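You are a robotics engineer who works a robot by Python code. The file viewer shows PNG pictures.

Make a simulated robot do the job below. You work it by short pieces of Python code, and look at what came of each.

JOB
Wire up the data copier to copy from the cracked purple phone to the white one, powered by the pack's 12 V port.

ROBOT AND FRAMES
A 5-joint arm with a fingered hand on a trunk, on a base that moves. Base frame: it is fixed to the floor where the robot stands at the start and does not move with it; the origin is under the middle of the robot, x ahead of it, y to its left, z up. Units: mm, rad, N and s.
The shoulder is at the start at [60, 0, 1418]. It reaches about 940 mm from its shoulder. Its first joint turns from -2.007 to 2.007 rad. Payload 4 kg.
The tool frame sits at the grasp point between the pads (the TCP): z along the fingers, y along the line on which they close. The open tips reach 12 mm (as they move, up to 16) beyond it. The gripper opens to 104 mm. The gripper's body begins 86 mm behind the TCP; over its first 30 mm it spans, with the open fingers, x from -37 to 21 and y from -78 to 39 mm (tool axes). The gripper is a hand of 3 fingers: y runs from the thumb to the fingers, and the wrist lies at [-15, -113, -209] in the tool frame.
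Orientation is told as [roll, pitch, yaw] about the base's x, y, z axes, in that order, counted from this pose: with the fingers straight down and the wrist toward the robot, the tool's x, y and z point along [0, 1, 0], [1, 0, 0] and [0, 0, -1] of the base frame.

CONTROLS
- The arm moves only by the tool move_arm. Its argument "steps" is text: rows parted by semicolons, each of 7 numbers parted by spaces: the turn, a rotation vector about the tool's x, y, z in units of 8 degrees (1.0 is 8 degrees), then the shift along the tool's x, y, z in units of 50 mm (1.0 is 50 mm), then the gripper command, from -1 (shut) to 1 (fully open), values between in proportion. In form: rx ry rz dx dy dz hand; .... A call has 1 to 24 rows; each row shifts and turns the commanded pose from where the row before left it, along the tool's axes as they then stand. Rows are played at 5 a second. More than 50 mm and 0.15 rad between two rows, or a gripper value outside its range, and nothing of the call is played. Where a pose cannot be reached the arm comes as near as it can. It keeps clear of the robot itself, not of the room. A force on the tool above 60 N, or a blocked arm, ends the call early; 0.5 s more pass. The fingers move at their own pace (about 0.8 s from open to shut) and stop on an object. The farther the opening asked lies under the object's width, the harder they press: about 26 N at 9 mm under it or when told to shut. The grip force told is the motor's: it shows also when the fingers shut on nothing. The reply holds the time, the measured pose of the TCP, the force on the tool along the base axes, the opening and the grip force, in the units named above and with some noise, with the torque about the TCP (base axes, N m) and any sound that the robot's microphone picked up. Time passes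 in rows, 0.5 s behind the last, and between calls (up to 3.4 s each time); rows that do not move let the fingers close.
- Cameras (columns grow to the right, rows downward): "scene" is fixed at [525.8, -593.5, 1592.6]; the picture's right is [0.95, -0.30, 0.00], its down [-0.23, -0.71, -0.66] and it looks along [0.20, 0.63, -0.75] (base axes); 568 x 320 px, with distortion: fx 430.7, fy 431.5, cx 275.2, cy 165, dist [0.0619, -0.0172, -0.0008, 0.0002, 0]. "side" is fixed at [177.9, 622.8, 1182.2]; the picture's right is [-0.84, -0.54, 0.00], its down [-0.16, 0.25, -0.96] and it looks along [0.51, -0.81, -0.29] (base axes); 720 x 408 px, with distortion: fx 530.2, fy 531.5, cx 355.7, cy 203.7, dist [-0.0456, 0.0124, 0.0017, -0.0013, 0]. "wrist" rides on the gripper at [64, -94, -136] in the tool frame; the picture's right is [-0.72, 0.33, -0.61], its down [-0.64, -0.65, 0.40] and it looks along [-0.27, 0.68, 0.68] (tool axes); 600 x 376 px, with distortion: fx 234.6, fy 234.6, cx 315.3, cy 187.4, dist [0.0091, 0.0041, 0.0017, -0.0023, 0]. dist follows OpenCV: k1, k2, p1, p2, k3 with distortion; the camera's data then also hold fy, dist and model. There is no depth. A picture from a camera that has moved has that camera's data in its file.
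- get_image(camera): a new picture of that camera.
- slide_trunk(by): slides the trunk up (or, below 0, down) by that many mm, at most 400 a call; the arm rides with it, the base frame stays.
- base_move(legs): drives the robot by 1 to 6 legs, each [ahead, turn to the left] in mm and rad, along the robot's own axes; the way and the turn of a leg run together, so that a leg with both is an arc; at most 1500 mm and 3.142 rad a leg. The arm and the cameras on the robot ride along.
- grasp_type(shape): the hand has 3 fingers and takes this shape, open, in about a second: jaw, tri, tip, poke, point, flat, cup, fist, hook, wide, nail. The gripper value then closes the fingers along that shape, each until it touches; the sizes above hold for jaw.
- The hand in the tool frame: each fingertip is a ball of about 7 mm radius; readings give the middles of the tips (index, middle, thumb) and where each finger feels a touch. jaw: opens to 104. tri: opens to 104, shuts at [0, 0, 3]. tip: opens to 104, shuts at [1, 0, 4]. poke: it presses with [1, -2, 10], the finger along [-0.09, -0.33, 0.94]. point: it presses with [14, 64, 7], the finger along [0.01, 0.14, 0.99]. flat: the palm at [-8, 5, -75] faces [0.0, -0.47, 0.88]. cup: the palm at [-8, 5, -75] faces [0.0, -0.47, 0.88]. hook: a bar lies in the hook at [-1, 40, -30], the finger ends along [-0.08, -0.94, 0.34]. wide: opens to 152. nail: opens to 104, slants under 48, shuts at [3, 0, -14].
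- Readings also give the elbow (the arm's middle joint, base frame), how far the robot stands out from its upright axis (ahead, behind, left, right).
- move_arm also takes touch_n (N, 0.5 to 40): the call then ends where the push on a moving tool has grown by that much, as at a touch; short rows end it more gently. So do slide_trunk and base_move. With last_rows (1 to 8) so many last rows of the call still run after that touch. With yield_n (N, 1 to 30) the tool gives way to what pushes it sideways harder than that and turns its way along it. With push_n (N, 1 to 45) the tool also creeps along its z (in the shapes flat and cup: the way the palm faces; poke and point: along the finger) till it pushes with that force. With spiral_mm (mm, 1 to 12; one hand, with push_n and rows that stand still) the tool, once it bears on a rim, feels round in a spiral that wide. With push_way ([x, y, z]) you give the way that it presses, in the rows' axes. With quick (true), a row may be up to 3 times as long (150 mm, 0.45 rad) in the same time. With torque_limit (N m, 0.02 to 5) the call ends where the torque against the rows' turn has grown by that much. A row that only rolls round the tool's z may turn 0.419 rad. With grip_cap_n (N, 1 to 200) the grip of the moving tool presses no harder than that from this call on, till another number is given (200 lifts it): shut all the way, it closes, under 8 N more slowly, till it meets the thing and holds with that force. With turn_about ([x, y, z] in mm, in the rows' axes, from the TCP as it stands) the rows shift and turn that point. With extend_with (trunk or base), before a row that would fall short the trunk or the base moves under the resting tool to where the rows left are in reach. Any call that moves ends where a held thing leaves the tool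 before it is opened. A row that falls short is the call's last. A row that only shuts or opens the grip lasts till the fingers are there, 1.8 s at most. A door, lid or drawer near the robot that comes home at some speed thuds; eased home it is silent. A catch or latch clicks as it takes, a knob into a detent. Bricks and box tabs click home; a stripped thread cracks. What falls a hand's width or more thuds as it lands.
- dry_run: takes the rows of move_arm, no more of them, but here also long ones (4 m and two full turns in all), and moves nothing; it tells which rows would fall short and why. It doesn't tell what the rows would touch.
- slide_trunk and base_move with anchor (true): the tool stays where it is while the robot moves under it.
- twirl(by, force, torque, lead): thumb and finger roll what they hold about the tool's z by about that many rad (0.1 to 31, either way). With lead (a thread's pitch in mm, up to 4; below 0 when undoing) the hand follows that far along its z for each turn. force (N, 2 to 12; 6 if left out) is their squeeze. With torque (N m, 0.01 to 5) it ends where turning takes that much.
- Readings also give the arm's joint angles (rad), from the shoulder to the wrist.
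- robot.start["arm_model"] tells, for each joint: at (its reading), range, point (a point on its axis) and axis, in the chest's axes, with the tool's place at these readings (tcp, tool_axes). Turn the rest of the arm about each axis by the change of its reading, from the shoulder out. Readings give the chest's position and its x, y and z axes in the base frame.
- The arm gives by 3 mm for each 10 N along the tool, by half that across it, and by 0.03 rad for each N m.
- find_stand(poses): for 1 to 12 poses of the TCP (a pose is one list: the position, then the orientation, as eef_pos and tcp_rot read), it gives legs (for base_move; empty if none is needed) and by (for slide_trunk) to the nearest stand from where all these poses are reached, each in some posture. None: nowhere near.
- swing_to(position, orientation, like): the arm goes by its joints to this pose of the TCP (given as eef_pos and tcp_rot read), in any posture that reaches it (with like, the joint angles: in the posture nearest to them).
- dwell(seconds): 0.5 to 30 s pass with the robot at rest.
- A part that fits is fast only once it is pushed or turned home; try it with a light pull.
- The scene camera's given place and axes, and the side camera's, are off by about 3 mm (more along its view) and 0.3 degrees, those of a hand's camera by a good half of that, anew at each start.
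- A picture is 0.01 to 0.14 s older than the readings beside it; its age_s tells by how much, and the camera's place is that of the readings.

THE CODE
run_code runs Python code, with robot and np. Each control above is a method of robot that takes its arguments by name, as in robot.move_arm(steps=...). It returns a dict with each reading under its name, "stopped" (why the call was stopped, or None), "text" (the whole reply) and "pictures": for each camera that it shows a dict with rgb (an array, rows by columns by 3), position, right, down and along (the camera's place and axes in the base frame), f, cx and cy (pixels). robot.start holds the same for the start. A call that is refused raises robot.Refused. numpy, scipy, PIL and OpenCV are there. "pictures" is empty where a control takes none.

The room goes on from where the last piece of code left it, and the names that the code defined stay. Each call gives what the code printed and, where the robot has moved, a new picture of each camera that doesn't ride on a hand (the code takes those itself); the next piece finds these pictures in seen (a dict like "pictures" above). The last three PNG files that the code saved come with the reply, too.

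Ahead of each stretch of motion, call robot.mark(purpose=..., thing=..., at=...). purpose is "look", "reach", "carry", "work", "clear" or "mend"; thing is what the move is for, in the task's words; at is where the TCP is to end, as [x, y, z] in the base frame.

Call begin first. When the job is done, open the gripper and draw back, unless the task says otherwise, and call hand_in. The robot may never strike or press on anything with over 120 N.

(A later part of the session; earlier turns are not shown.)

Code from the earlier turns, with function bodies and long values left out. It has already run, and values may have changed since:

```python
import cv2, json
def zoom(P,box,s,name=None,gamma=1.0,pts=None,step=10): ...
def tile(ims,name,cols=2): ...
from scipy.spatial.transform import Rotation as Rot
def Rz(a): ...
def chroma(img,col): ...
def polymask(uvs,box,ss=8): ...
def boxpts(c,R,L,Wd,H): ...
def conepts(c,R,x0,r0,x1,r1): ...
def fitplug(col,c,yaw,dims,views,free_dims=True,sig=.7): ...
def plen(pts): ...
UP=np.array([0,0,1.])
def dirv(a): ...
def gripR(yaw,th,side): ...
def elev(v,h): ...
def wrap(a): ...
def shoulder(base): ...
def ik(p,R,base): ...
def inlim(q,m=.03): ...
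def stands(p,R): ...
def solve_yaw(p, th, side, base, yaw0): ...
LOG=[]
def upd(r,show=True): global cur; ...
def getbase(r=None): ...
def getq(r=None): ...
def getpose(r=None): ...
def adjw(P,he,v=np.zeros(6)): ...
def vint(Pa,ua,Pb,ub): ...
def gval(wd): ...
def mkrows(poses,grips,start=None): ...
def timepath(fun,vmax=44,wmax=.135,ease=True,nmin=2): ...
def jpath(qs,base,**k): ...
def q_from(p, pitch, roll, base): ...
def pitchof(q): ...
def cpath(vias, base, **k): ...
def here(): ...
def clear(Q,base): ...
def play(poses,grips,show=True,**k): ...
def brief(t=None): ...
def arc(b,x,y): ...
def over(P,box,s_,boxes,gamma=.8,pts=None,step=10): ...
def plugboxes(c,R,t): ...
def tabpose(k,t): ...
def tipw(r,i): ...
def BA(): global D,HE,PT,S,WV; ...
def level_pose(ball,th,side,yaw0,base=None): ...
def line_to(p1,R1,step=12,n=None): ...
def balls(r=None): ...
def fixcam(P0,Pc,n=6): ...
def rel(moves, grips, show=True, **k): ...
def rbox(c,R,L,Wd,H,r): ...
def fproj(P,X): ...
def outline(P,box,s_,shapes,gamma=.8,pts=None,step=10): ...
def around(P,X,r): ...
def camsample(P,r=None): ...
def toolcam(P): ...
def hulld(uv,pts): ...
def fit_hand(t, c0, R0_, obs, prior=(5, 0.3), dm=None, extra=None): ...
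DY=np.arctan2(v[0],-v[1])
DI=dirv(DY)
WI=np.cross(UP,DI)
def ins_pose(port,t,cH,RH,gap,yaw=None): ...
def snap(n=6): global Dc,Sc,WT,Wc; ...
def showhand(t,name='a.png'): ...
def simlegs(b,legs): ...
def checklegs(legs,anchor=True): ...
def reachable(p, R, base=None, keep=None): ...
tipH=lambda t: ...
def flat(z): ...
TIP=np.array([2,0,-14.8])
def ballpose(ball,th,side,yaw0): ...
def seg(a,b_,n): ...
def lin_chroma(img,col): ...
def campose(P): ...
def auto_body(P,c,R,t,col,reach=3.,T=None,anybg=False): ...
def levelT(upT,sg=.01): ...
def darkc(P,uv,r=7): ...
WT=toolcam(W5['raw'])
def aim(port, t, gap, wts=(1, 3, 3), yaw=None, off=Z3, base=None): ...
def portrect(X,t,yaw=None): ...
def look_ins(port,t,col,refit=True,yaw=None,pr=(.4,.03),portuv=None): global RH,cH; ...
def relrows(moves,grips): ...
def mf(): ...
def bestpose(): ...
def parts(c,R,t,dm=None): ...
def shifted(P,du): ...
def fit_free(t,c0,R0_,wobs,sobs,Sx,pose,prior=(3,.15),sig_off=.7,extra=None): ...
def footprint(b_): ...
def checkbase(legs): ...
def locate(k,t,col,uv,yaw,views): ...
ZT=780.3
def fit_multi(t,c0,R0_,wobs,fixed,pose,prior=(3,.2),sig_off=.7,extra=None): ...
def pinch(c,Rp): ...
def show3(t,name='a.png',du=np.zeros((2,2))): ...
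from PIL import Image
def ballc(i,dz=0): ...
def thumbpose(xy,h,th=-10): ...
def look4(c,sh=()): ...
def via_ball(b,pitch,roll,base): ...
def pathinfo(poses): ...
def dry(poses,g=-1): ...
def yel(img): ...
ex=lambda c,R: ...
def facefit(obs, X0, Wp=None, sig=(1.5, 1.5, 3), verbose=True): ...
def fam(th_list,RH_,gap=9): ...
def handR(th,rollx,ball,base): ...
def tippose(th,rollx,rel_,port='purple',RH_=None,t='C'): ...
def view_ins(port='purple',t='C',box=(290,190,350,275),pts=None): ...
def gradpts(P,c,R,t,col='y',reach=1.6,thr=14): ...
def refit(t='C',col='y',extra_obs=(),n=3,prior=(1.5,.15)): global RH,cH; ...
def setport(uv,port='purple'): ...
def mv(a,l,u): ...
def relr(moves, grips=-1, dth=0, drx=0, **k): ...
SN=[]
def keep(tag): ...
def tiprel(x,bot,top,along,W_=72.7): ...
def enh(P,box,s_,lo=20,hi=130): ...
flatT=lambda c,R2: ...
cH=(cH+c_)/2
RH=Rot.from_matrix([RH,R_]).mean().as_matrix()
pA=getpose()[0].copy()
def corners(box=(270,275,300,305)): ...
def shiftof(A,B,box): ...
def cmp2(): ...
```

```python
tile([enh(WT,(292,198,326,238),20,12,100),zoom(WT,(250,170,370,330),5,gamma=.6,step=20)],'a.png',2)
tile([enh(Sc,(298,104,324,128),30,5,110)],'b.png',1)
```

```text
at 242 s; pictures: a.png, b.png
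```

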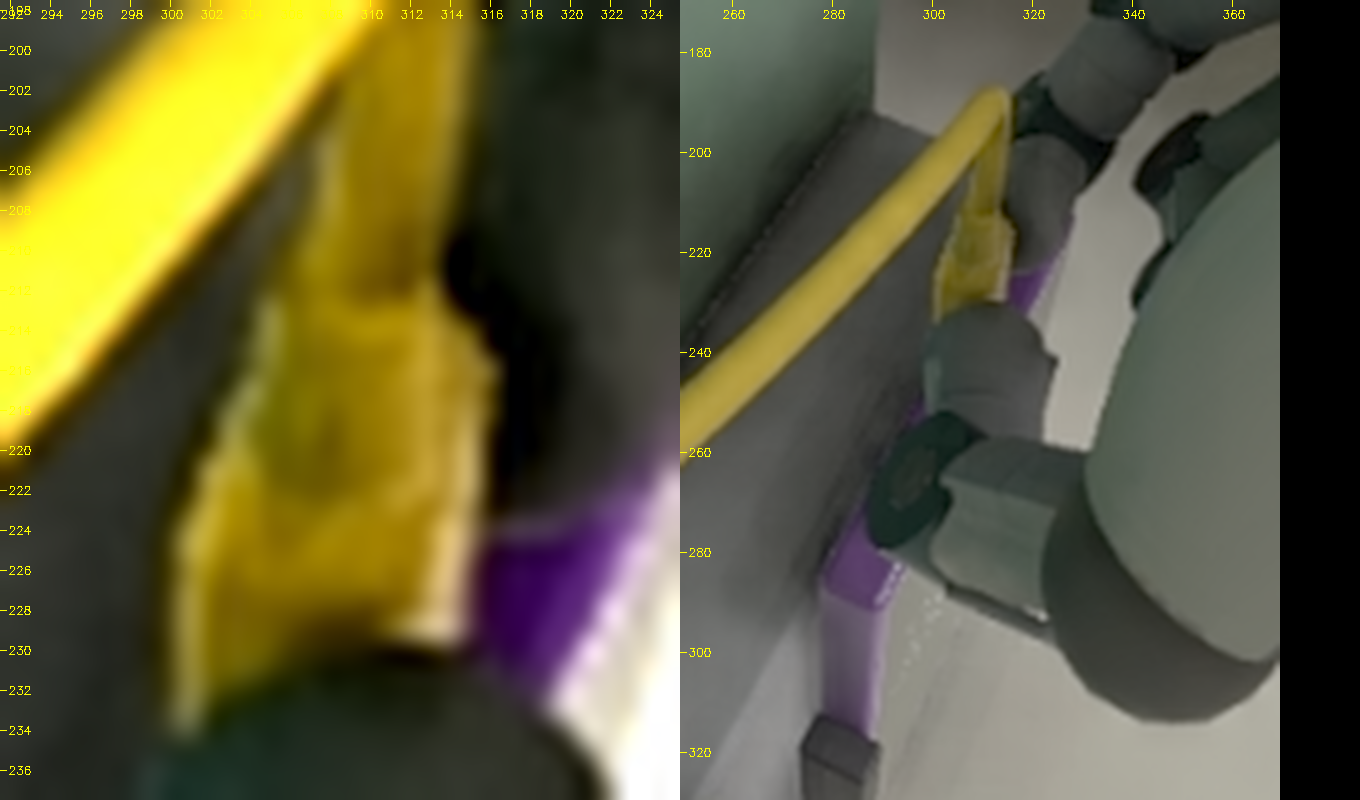

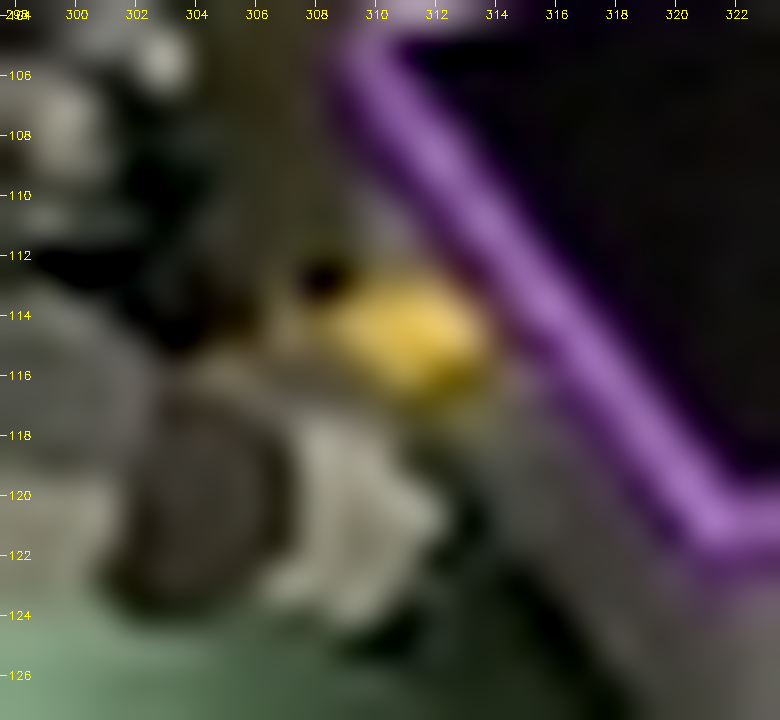

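```python
p,R=getpose()
bp=[(315.2,213.6),(316.3,215.5),(315.9,220),(315.4,224),(315,229),(302.6,218),(301,221.2),(300.1,224),(299.9,228),(299.9,233)]
ob=[(WT,None,0,bp,.45),(WT,None,(-12.8,0,0),np.array([308.7,218.1]),.6),(WT,None,(-22.8,0,0),np.array([309.7,209.3]),.8)]
for dm in (None,[25.6,13.2,7.5,6.5,8.4,2.8]):
    c_,R_=fit_hand('C',cH+RH@[-2.5,0,-.5],RH,ob,prior=(1,.1),dm=dm)
    x=dict(SN[-1]); x['cH'],x['RH']=c_,R_
    print(c_,np.degrees(Rot.from_matrix(Rz(DY).T@R@R_).as_euler('ZYX')).round(1),R_.T@((np.array(cur['fingertips'][0])+cur['fingertips'][2])/2-c_),[tiprel(x,(277.6,286.8),(289.8,292.8),a) for a in(0,2,4)])
```

```text
fit [1.14 0.27 0.49] [-0.87 -1.3   4.74] sd [0.42 0.68 0.75] [1.44 1.32 2.38] rms 0.64
[ 4.77 -1.28 -8.89] [-3.9 -4.5 -0.8] [-3.81 -0.29  3.94] [(array([-1.13,  0.15,  8.97]), np.float64(0.06)), (array([-0.54, -0.15,  8.86]), np.float64(0.06)), (array([ 0.05, -0.44,  8.75]), np.float64(0.06))]
fit [1.01 0.13 0.59] [-4.04 -1.56  4.09] sd [0.42 0.68 0.75] [1.37 1.29 2.39] rms 0.62
[ 4.64 -1.43 -8.79] [-4.5 -4.7 -3.9] [-3.97 -0.41  3.88] [(array([-1.52,  0.29,  8.98]), np.float64(0.06)), (array([-0.93, -0.  ,  8.87]), np.float64(0.06)), (array([-0.35, -0.3 ,  8.76]), np.float64(0.06))]
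at 242 s; pictures: none, as the robot has not moved
```

```python
cH,RH=c_,R_
relr([[0,-.4,.35,-1],[0,-.4,.35,-1],[0,-.4,.35,-1]]+[[0,0,0]]*6,push_n=11,push_way=DI,grip_cap_n=22)
print('moved',Rz(DY).T@(getpose()[0]-pA),mf())
snap(30); keep('t7'); cmp2()
```

```text
t 242.9 stop: None pos [882.7, 199.1, 823.9] F [-6.3, 1.7, -0.5] T [0.0, -0.02, 0.02] open 6.9 grip 22.1 tips [[3.6, 10.2, -13.1], [-9.2, -1.1, -58.3], [4.1, -13.1, -15.0]] q [-1.73  1.16  1.22 -0.31 -1.25] chest [265.9, -287.3, 1092.1]
   touch : [[4.2, 4.9, -9.3], None, [2.0, -7.5, -9.5]]
   out of reach, approached as far as the arm can : row 1 (row 1: the arm can't take that pose from this posture; short by 0.0 mm and 0.0 rad)
   joints allow a turn about the tool's z of : [0.0, 0.0]
   stops so far : 1
   err [ 0.4   1.97 -0.85] [-0.08 -2.21  0.9 ]
moved [10.96 -1.84  1.7 ] [-6.07  2.39 -0.5 ]
at 243 s; pictures: scene, side, a.png
```

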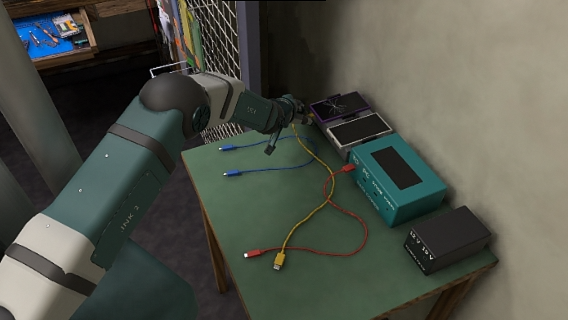

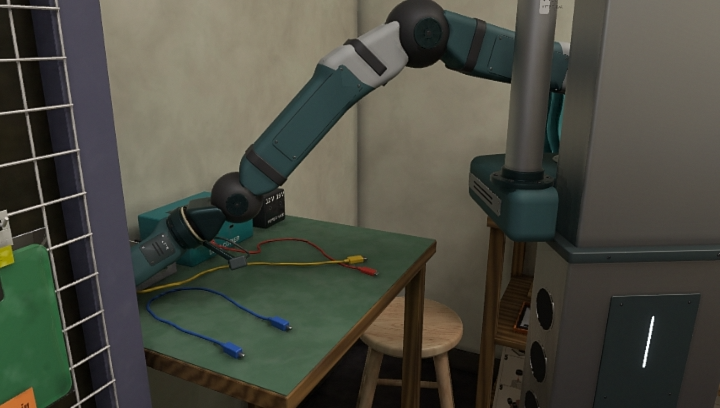

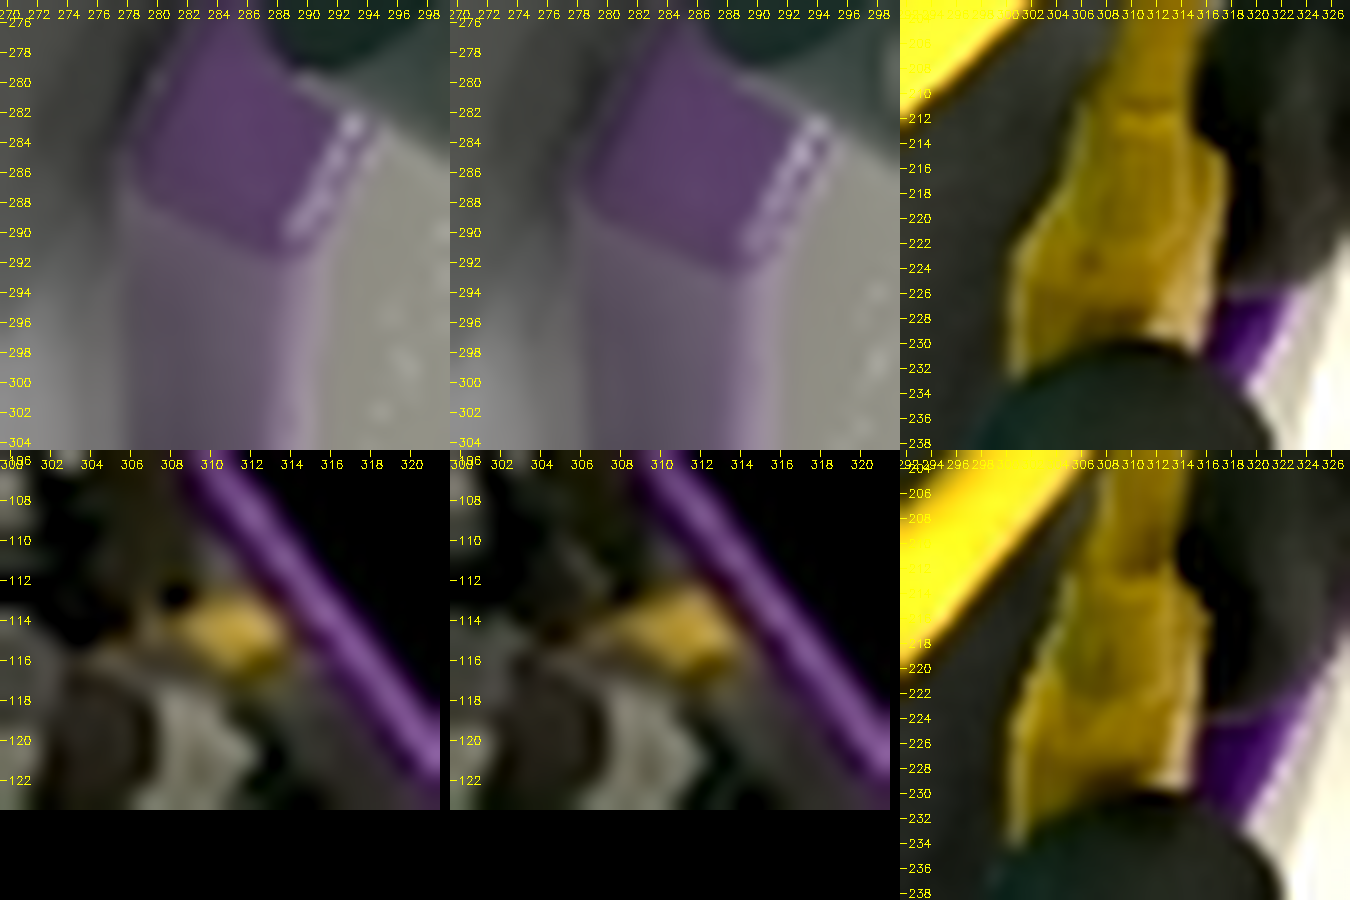

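```python
import re
def probe(dyaw):
    t=robot.dry_run(steps=relrows([[0,0,0,0,0,np.radians(dyaw)]],-1))['text']
    m=re.search(r'short by ([\d.]+) mm and ([\d.]+) rad',t); return None if t.startswith('every') else (m.groups() if m else t[:80])
print([(d_,probe(d_)) for d_ in (-8,-6,-4,-3,-2,-1,-.5,0,.5,1,2,3,4,6,8)])
print(reachable(*getpose(),keep=TIP)[2])
```

```text
[(-8, ('1.0', '0.122')), (-6, ('2.0', '0.087')), (-4, ('1.0', '0.052')), (-3, None), (-2, None), (-1, None), (-0.5, None), (0, None), (0.5, None), (1, None), (2, None), (3, ('1.0', '0.07')), (4, ('1.0', '0.087')), (6, ('1.0', '0.122')), (8, ('1.0', '0.157'))]
0.1627197059518138
at 243 s; pictures: scene, side
```

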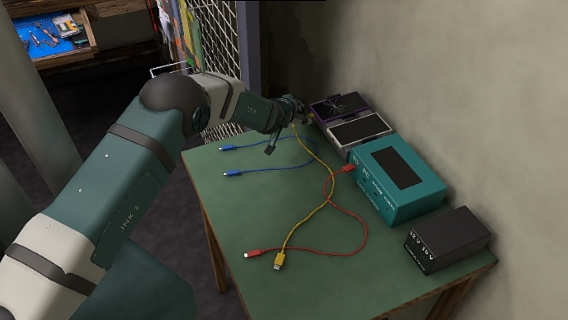

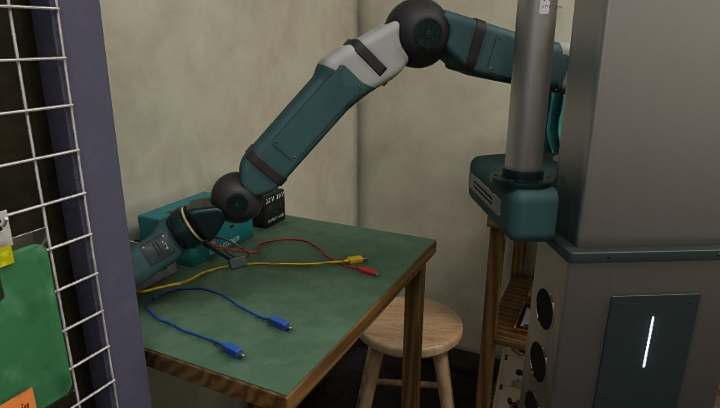

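```python
def offm():
    def edge(sg):
        a,b=0,6*sg
        for i in range(6):
            m=(a+b)/2
            if probe(m) is None: a=m
            else: b=m
        return (a+b)/2
    return (edge(1)+edge(-1))/2
def pushrows(moves,n,force,cap=None,lead=0.,g=-1,way=None,**k):
    # steps in the port's axes (along,left,up[,lean deg]); first row puts the commanded pose back on the five-joint manifold
    o=offm(); print('off',round(o,2)); p,R=getpose(); rows=[]; R=reachable(p,R)[1]
    for i,m in enumerate(list(moves)+[[0,0,0]]*n):
        b=p+R@TIP+Rz(DY)@np.array(m[:3],float); R1=Rot.from_rotvec(-np.radians(m[3])*WI).as_matrix()@R if len(m)>3 else R
        p1,R1,_=reachable(b-R1@TIP,R1,keep=TIP); rv=Rot.from_matrix(R1@R.T).as_rotvec() if np.any(m) else np.zeros(3)
        dp=p1-p if np.any(m) else np.zeros(3)
        if i==0: rv=rv+np.radians(o+lead)*UP
        rows.append(np.r_[dp,rv]); p,R=p1,R1
    if cap: k['grip_cap_n']=cap
    if force: k.update(push_n=force,push_way=DI if way is None else way)
    return rel(rows,g,**k)
pushrows([[0,-.4,.35,-1],[0,-.4,.35,-1]],7,11,lead=-.2)
print('moved',Rz(DY).T@(getpose()[0]-pA),mf())
snap(30); keep('t8'); cmp2()
```

```text
off -0.8
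t 245.2 stop: None pos [883.7, 197.1, 824.1] F [-12.1, 3.0, 1.8] T [0.02, 0.0, 0.01] open 8.0 grip 22.5 tips [[2.8, 9.4, -14.4], [-9.2, -1.1, -58.3], [5.8, -13.2, -15.2]] q [-1.73  1.16  1.2  -0.26 -1.22] chest [265.4, -287.1, 1092.2]
   mean force : [-10.46, 3.71, 0.33]
   touch : [[3.4, 5.1, -9.1], None, [4.7, -7.9, -11.5]]
   joints allow a turn about the tool's z of : [0.0, 0.0]
   stops so far : 1
moved [11.73 -3.93  1.9 ] [-9.98  4.85  0.33]
at 245 s; pictures: scene, side, a.png
```

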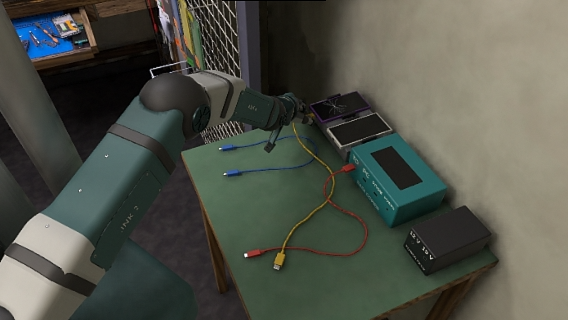

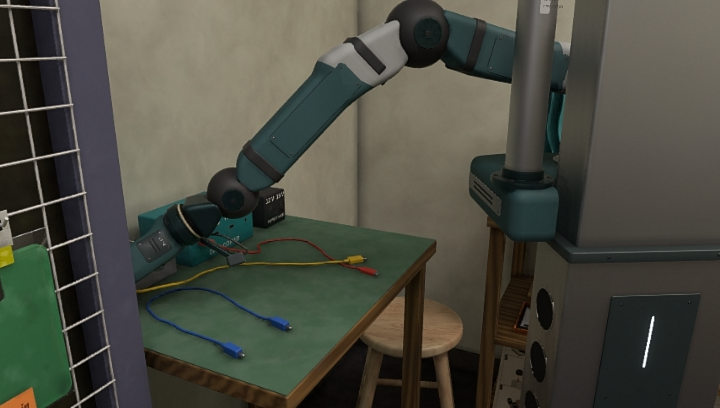

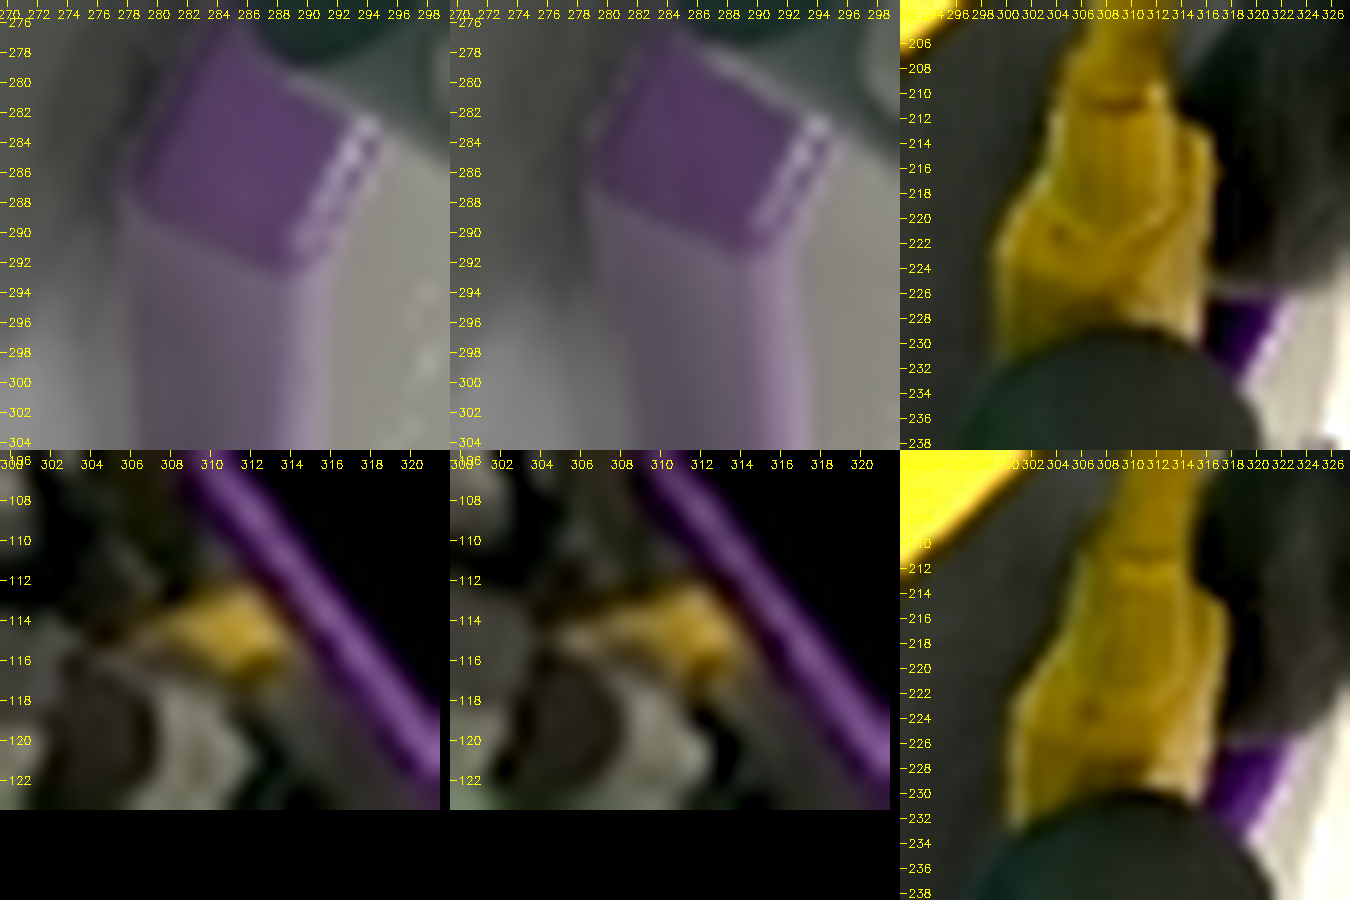

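```python
tile([enh(SN[-2]['WT'],(292,198,326,238),20,12,100),enh(WT,(292,198,326,238),20,12,100)],'a.png',2)
for r in LOG:
    if 'eef_pos' in r and 93<r['time']<116: print(r['time'],r['eef_pos'],r['contact_force'],r.get('mean force'),r['grip_force'],r.get('sounds',r.get('sound','')),[k for k in r if 'ound' in k or 'heard' in k])
```

```text
93.8 [901.9, -4.7, 815.8] [-9.3, -1.4, -0.8] [-9.7, -2.78, -0.68] 17.7  []
96.0 [906.4, -3.7, 816.5] [-16.4, -2.8, 0.1] [-13.5, -2.22, -0.34] 23.7  ['heard']
96.9 [905.8, -4.8, 816.6] [-3.6, -5.4, -1.1] None 12.9  []
98.3 [902.1, -6.4, 816.1] [3.0, -0.4, -1.3] [2.86, -1.38, -1.57] 11.9  []
99.9 [902.6, -6.0, 816.1] [-0.7, 0.1, 0.2] [0.35, -0.6, -0.07] 0.1  []
103.3 [688.9, -6.2, 888.9] [-0.1, 0.6, -0.3] None 0.0  []
at 245 s; pictures: a.png
```

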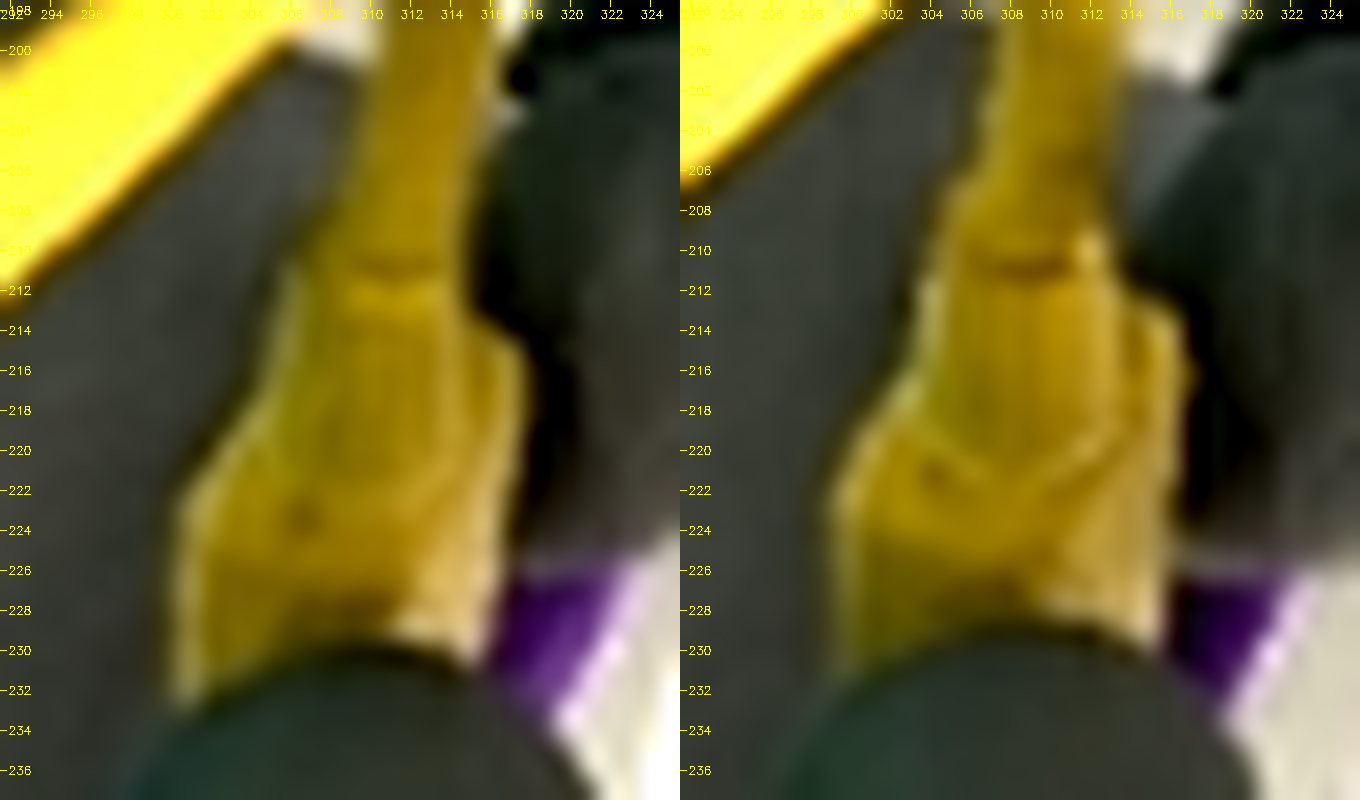

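```python
p,R=getpose()
bp=[(314.5,212.2),(316.3,213.3),(316.8,216),(316.2,222),(315.6,229),(302.3,216.5),(300.3,219),(299.1,222),(299.1,226),(299.2,230)]
ob=[(WT,None,0,bp,.45),(WT,None,(-12.8,0,0),np.array([308.2,216.8]),.6),(WT,None,(-22.8,0,0),np.array([309,207.3]),.8)]
for dm in (None,[25.6,13.2,7.5,6.5,8.4,2.8]):
    c_,R_=fit_hand('C',cH+RH@[-1,0,0],RH,ob,prior=(1,.15),dm=dm)
    x=dict(SN[-1]); x['cH'],x['RH']=c_,R_
    print(c_,np.degrees(Rot.from_matrix(Rz(DY).T@R@R_).as_euler('ZYX')).round(1),R_.T@((np.array(cur['fingertips'][0])+cur['fingertips'][2])/2-c_),[tiprel(x,(278.4,286.6),(290.8,292.6),a) for a in(0,2,4)])
```

```text
fit [0.26 0.41 0.02] [ 9.6  -0.83  0.46] sd [0.41 0.68 0.74] [1.9  1.37 2.46] rms 0.55
[ 5.5  -0.97 -9.56] [-5.3 -2.2  5.7] [-3.35 -0.35  4.29] [(array([-1.15, -0.09,  9.17]), np.float64(0.05)), (array([-0.6 , -0.49,  9.06]), np.float64(0.05)), (array([-0.05, -0.9 ,  8.94]), np.float64(0.05))]
fit [0.14 0.23 0.09] [ 5.81 -1.08 -0.16] sd [0.42 0.68 0.75] [1.75 1.37 2.5 ] rms 0.53
[ 5.38 -1.15 -9.5 ] [-5.9 -2.4  1.9] [-3.46 -0.51  4.2 ] [(array([-1.55,  0.08,  9.18]), np.float64(0.05)), (array([-1.  , -0.32,  9.06]), np.float64(0.05)), (array([-0.45, -0.73,  8.95]), np.float64(0.05))]
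at 245 s; pictures: none, as the robot has not moved
```

```python
cH,RH=c_,R_
pushrows([[0,0,0]],5,17,cap=28,lead=-.3)
print('moved',Rz(DY).T@(getpose()[0]-pA),mf())
snap(30); keep('t9'); cmp2()
```

```text
off 0.05
t 246.6 stop: None pos [889.0, 198.3, 825.6] F [-18.2, -1.6, 2.3] T [-0.01, -0.02, 0.02] open 7.6 grip 26.2 tips [[2.8, 9.4, -14.4], [-9.2, -1.1, -58.3], [3.6, -12.6, -15.8]] q [-1.72  1.17  1.18 -0.24 -1.22] chest [265.1, -286.3, 1092.0]
   mean force : [-13.23, 2.2, 1.47]
   touch : [[2.0, 5.7, -9.1], None, [3.4, -7.8, -9.4]]
   joints allow a turn about the tool's z of : [0.0, 0.0]
   heard : snap
   stops so far : 1
moved [17.13 -3.33  3.4 ] [-12.9    3.66   1.47]
at 247 s; pictures: scene, side, a.png
```

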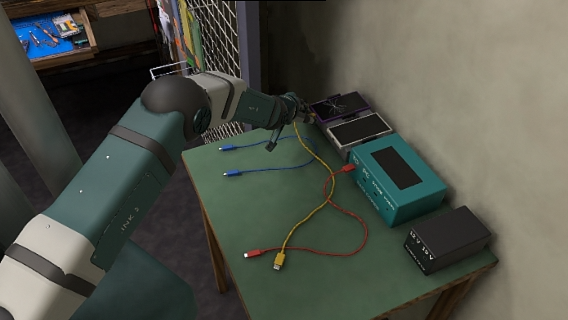

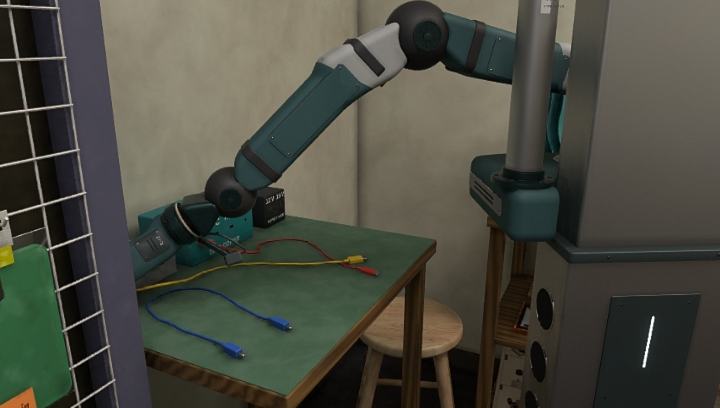

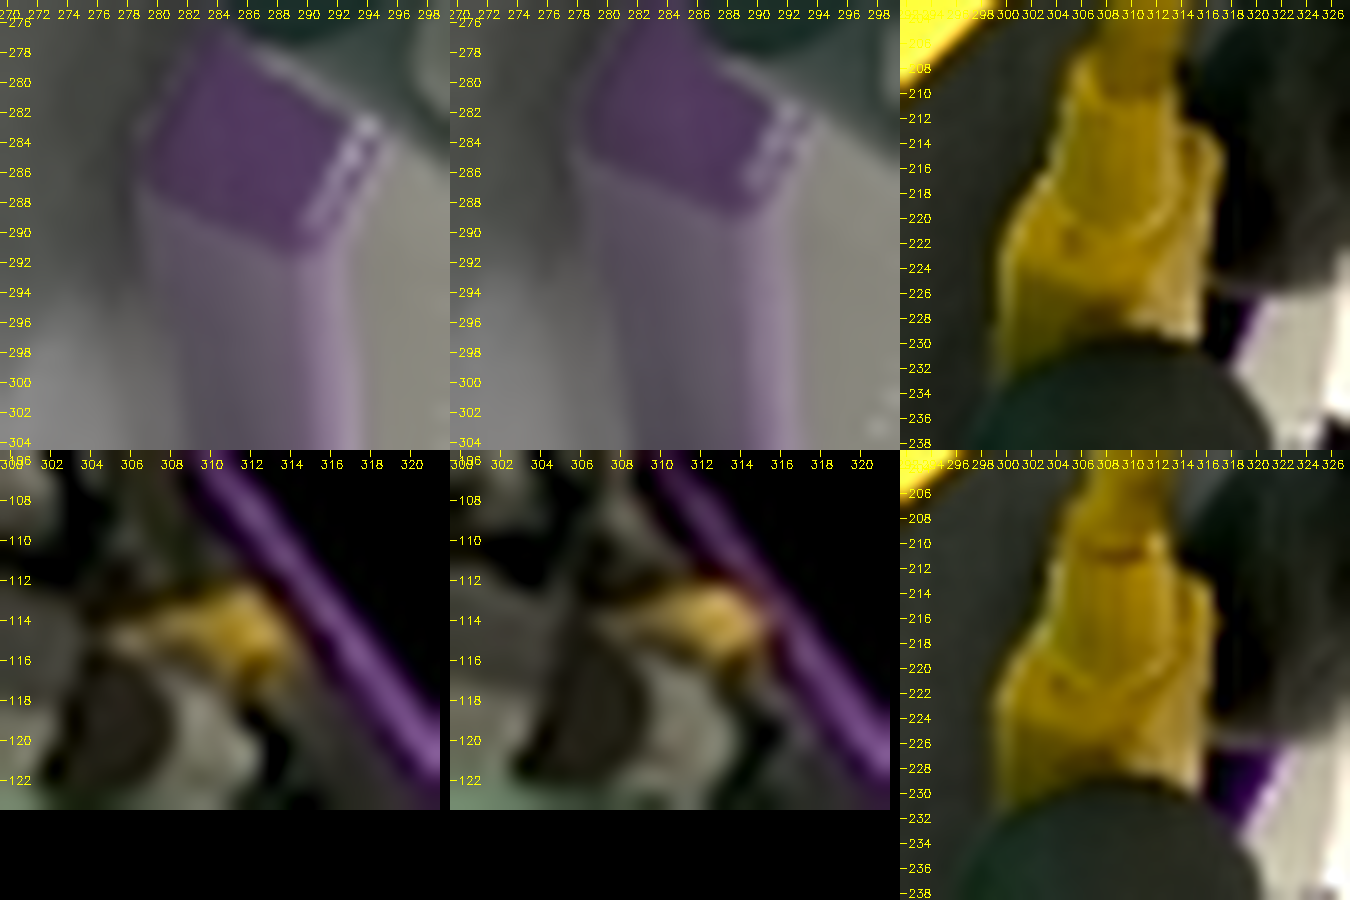

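```python
pH=getpose()[0].copy()
pushrows([[-2,0,-.2],[-2,0,-.2],[-1.5,0,0],[-1,0,0]],3,None,cap=14)
print('moved',Rz(DY).T@(getpose()[0]-pH),mf())
```

```text
off 0.0
t 248.1 stop: None pos [889.2, 198.0, 825.0] F [-4.1, 1.9, 2.1] T [-0.01, -0.01, 0.02] open 7.0 grip 14.3 tips [[2.6, 10.3, -12.3], [-9.2, -1.1, -58.3], [2.9, -13.3, -15.0]] q [-1.73  1.17  1.19 -0.25 -1.22] chest [267.1, -286.5, 1091.3]
   mean force : [-4.19, 2.36, 1.4]
   touch : [[0.9, 4.5, -8.6], None, [3.8, -7.8, -10.3]]
   joints allow a turn about the tool's z of : [0.0, 0.0]
   stops so far : 1
moved [ 0.17 -0.32 -0.6 ] [-3.9   2.81  1.4 ]
at 248 s; pictures: scene, side
```

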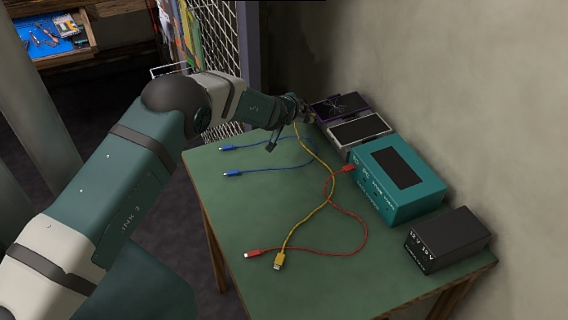

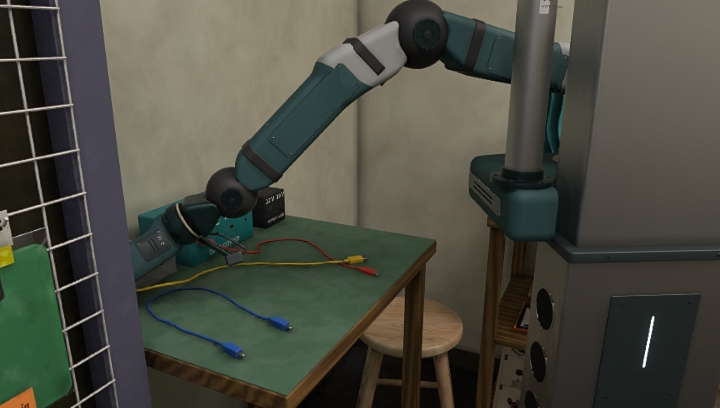

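```python
pushrows([[-1.7,.5,.2],[-1.6,.5,.2]],3,None)
print('moved',Rz(DY).T@(getpose()[0]-pH),mf())
snap(20); keep('pull'); cmp2()
```

```text
off 0.0
t 249.2 stop: None pos [887.8, 198.6, 823.8] F [3.1, 1.6, 1.6] T [0.02, 0.04, 0.03] open 6.4 grip 13.9 tips [[2.6, 10.3, -12.3], [-9.2, -1.1, -58.3], [2.1, -12.6, -14.9]] q [-1.73  1.16  1.2  -0.26 -1.22] chest [267.7, -287.0, 1091.0]
   mean force : [2.21, 1.69, 0.83]
   touch : [[1.0, 4.7, -7.8], None, [2.8, -8.2, -9.0]]
   joints allow a turn about the tool's z of : [0.0, 0.0]
   stops so far : 1
moved [-1.16  0.43 -1.8 ] [2.38 1.43 0.83]
at 249 s; pictures: scene, side, a.png
```

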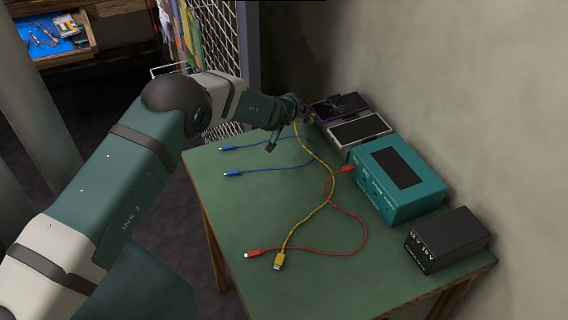

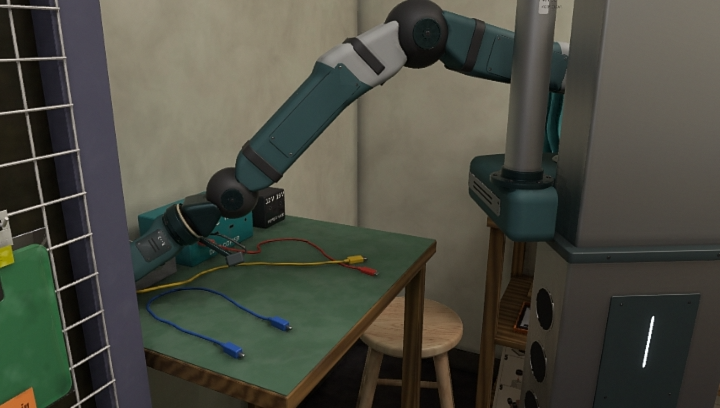

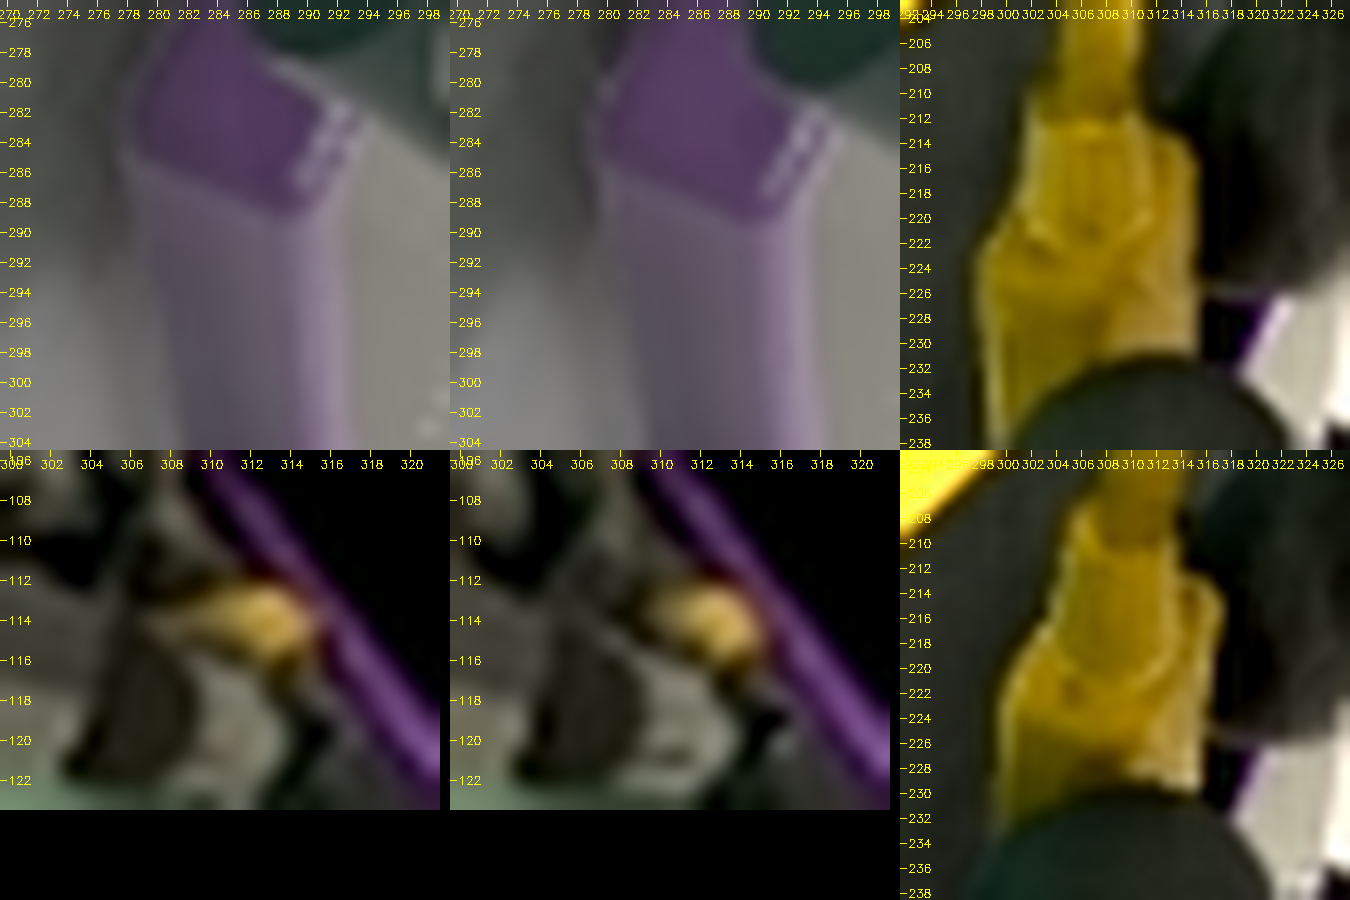

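```python
cA,yawA=locate('yA','A','y',(277.5,260),-112,[Sc,Dc])
def topview(x0=540,x1=980,y0=-330,y1=270,s_=2,z=ZT+3,P=None,marks=(),name='b.png'):
    P=P or Sc; xs=np.arange(x1,x0,-1/s_); ys=np.arange(y1,y0,-1/s_); X,Y=np.meshgrid(xs,ys,indexing='ij')
    uv=fproj(P,np.c_[X.ravel(),Y.ravel(),np.full(X.size,z)]).astype(np.float32).reshape(*X.shape,2)
    im=cv2.remap(P['f32'].astype(np.float32),uv[...,0],uv[...,1],cv2.INTER_CUBIC); im=(255*np.clip(im/255,0,1)**.75).astype(np.uint8).copy()
    f=lambda x,y:(int((y1-y)*s_),int((x1-x)*s_))
    for x in range(-(-x0//50)*50,x1,50): cv2.line(im,f(x,y1),f(x,y1-6),(255,255,0),1); cv2.putText(im,str(x),f(x-2,y1-7),0,.4,(255,255,0),1)
    for y in range(-(-y0//50)*50,y1,50): cv2.line(im,f(x1,y),f(x1-6,y),(255,255,0),1); cv2.putText(im,str(y),f(x1-13,y+6),0,.4,(255,255,0),1)
    for x in range(-(-x0//50)*50,x1,50):
        for y in range(-(-y0//50)*50,y1,50): cv2.circle(im,f(x,y),1,(255,255,255),-1)
    for m in marks: cv2.polylines(im,[np.array([f(*q[:2]) for q in m],np.int32)],False,(0,255,255),1,cv2.LINE_AA)
    Image.fromarray(im).save(name)
topview()
```

```text
fit [4.01 2.24 0.12] [  0.02  -0.01 -10.06] sd [0.35 0.45 0.14] [0.17 0.17 3.29] rms 0.96
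fit [1.28 1.02 0.04] [-0.01 -0.01 -3.98] sd [0.31 0.37 0.14] [0.17 0.17 2.14] rms 0.95
fit [-0.32 -1.01 -0.08] [0.01 0.02 1.97] sd [0.31 0.48 0.14] [0.17 0.17 2.01] rms 0.84
yA [ 676.26 -163.06  784.48] -124.06467540864706 [20, 15]
at 249 s; pictures: a.png, b.png
```

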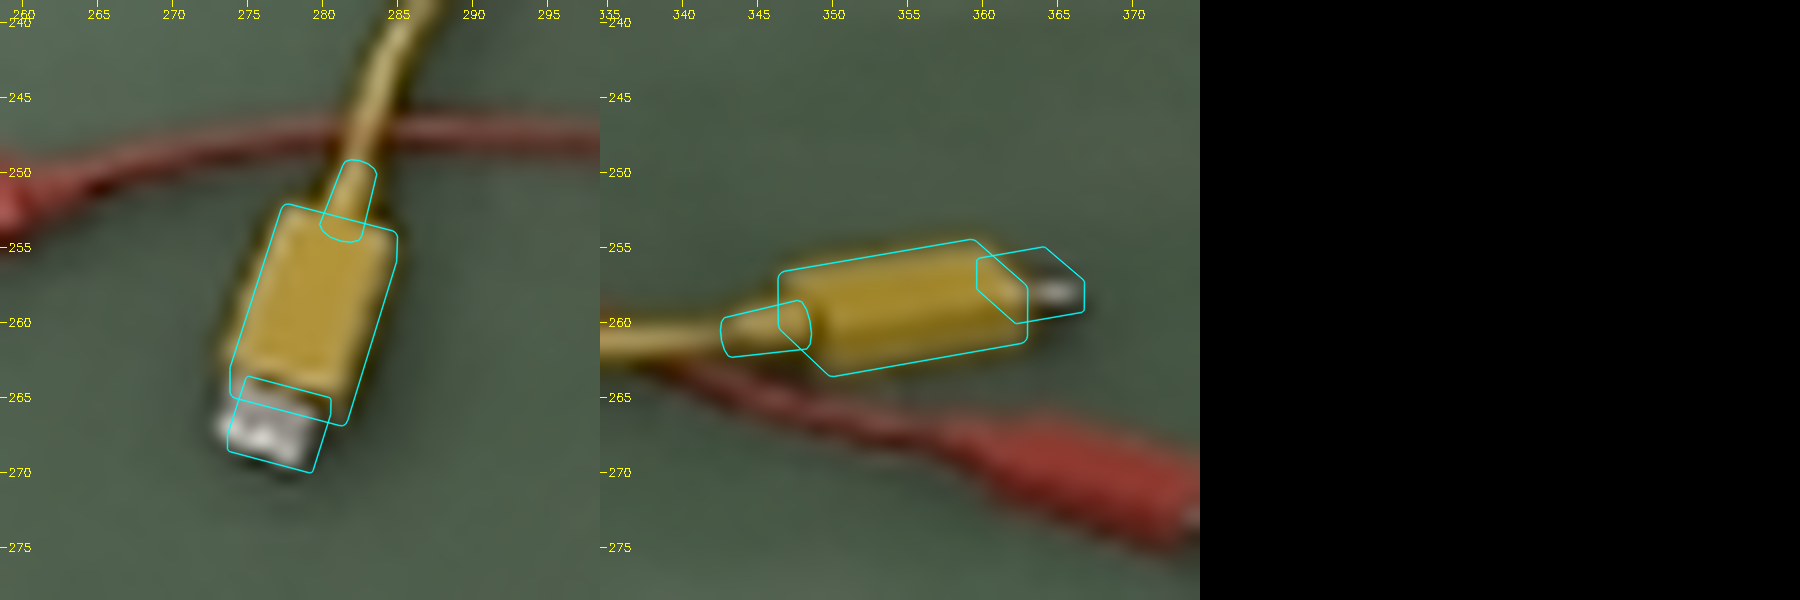

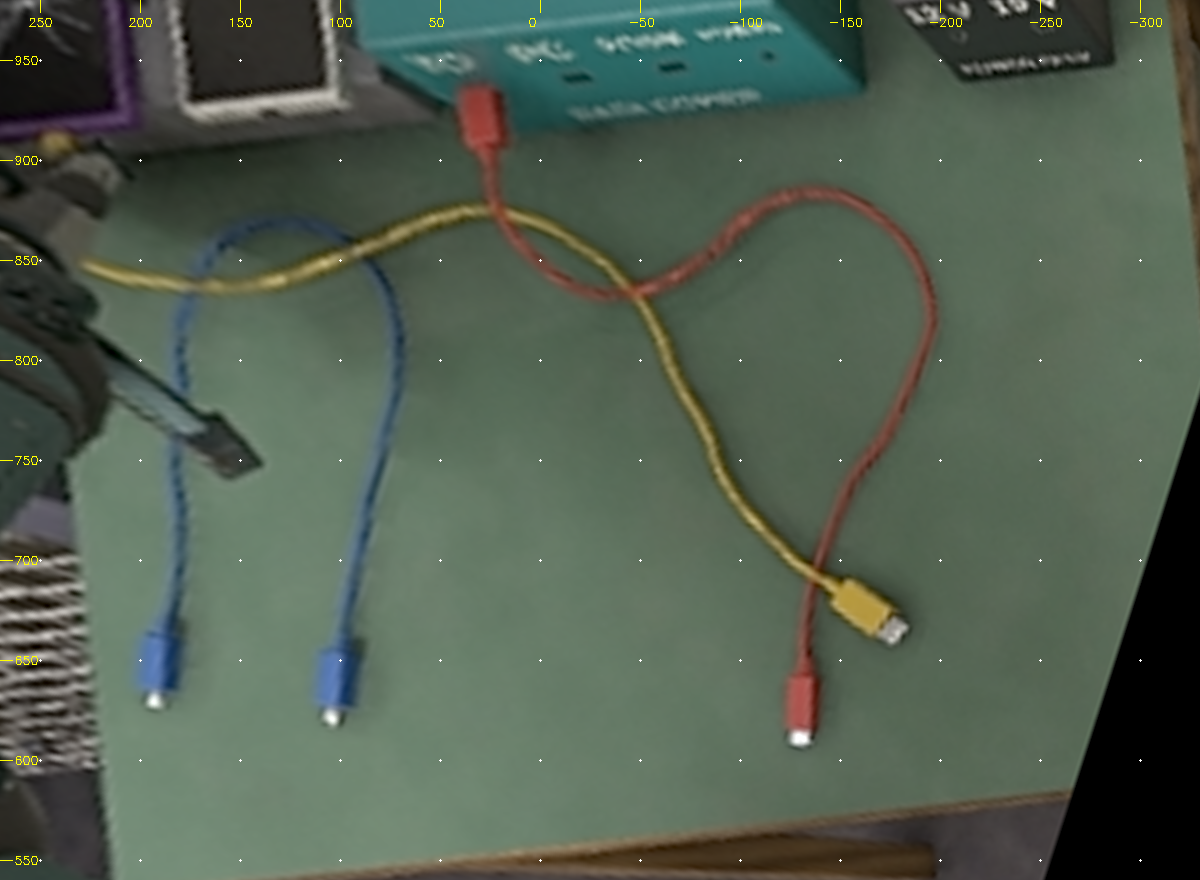

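```python
robot.mark(purpose='clear',thing='yellow cable USB-C plug',at=[860,185,860])
pushrows([[.5,0,0],[-1,0,0],[-2,0,2],[-3,0,6],[-5,0,9]],0,None,g=[gval(20),gval(30),gval(30),gval(30),gval(30)])
snap(12); keep('rel')
tile([zoom(WT,(240,160,400,330),4,gamma=.6,step=20),zoom(Sc,(285,95,335,140),14,gamma=.6,step=10)],'a.png',2)
base=getbase(); Ra=Rz(yawA)
b=cA+Ra@[-1,0,0]; b[2]=ZT+8.7+18
Pg=ballpose(b,np.radians(-31),1,np.radians(-100)); qg,_=ik(*Pg,base); print(Pg[0],qg,np.degrees(np.arctan2(Pg[1][1,1],Pg[1][0,1]))-90)
h=here()
poses,Q=cpath([h,(h[0]+[-35,-25,35],h[1]-.1,h[2]+.15),(np.array([730,-60,865.]),-.9,-.1),(Pg[0]+[3,6,14],pitchof(qg),qg[4]-.05),(Pg[0],pitchof(qg),qg[4])],base)
print(len(poses),clear(Q,base)); dry(poses)
```

```text
off 0.05
t 252.1 stop: None pos [874.4, 198.1, 841.2] F [-1.1, 0.7, 0.9] T [-0.01, 0.02, 0.0] open 30.2 grip 0.0 tips [[1.9, 21.9, -13.1], [-8.7, -4.4, -46.4], [1.7, -23.2, -15.0]] q [-1.74  1.1   1.27 -0.27 -1.22] chest [267.6, -287.0, 1091.0]
   joints allow a turn about the tool's z of : [0.0, 0.0]
   stops so far : 1
[ 678.23 -156.49  793.28] [-1.31  0.72  2.52 -0.92  0.78] -103.74868894493345
19 (61, 'lim', array([0.21, 0.79, 0.04, 1.09, 1.85]))
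dry ok
at 252 s; pictures: scene, side, a.png
```

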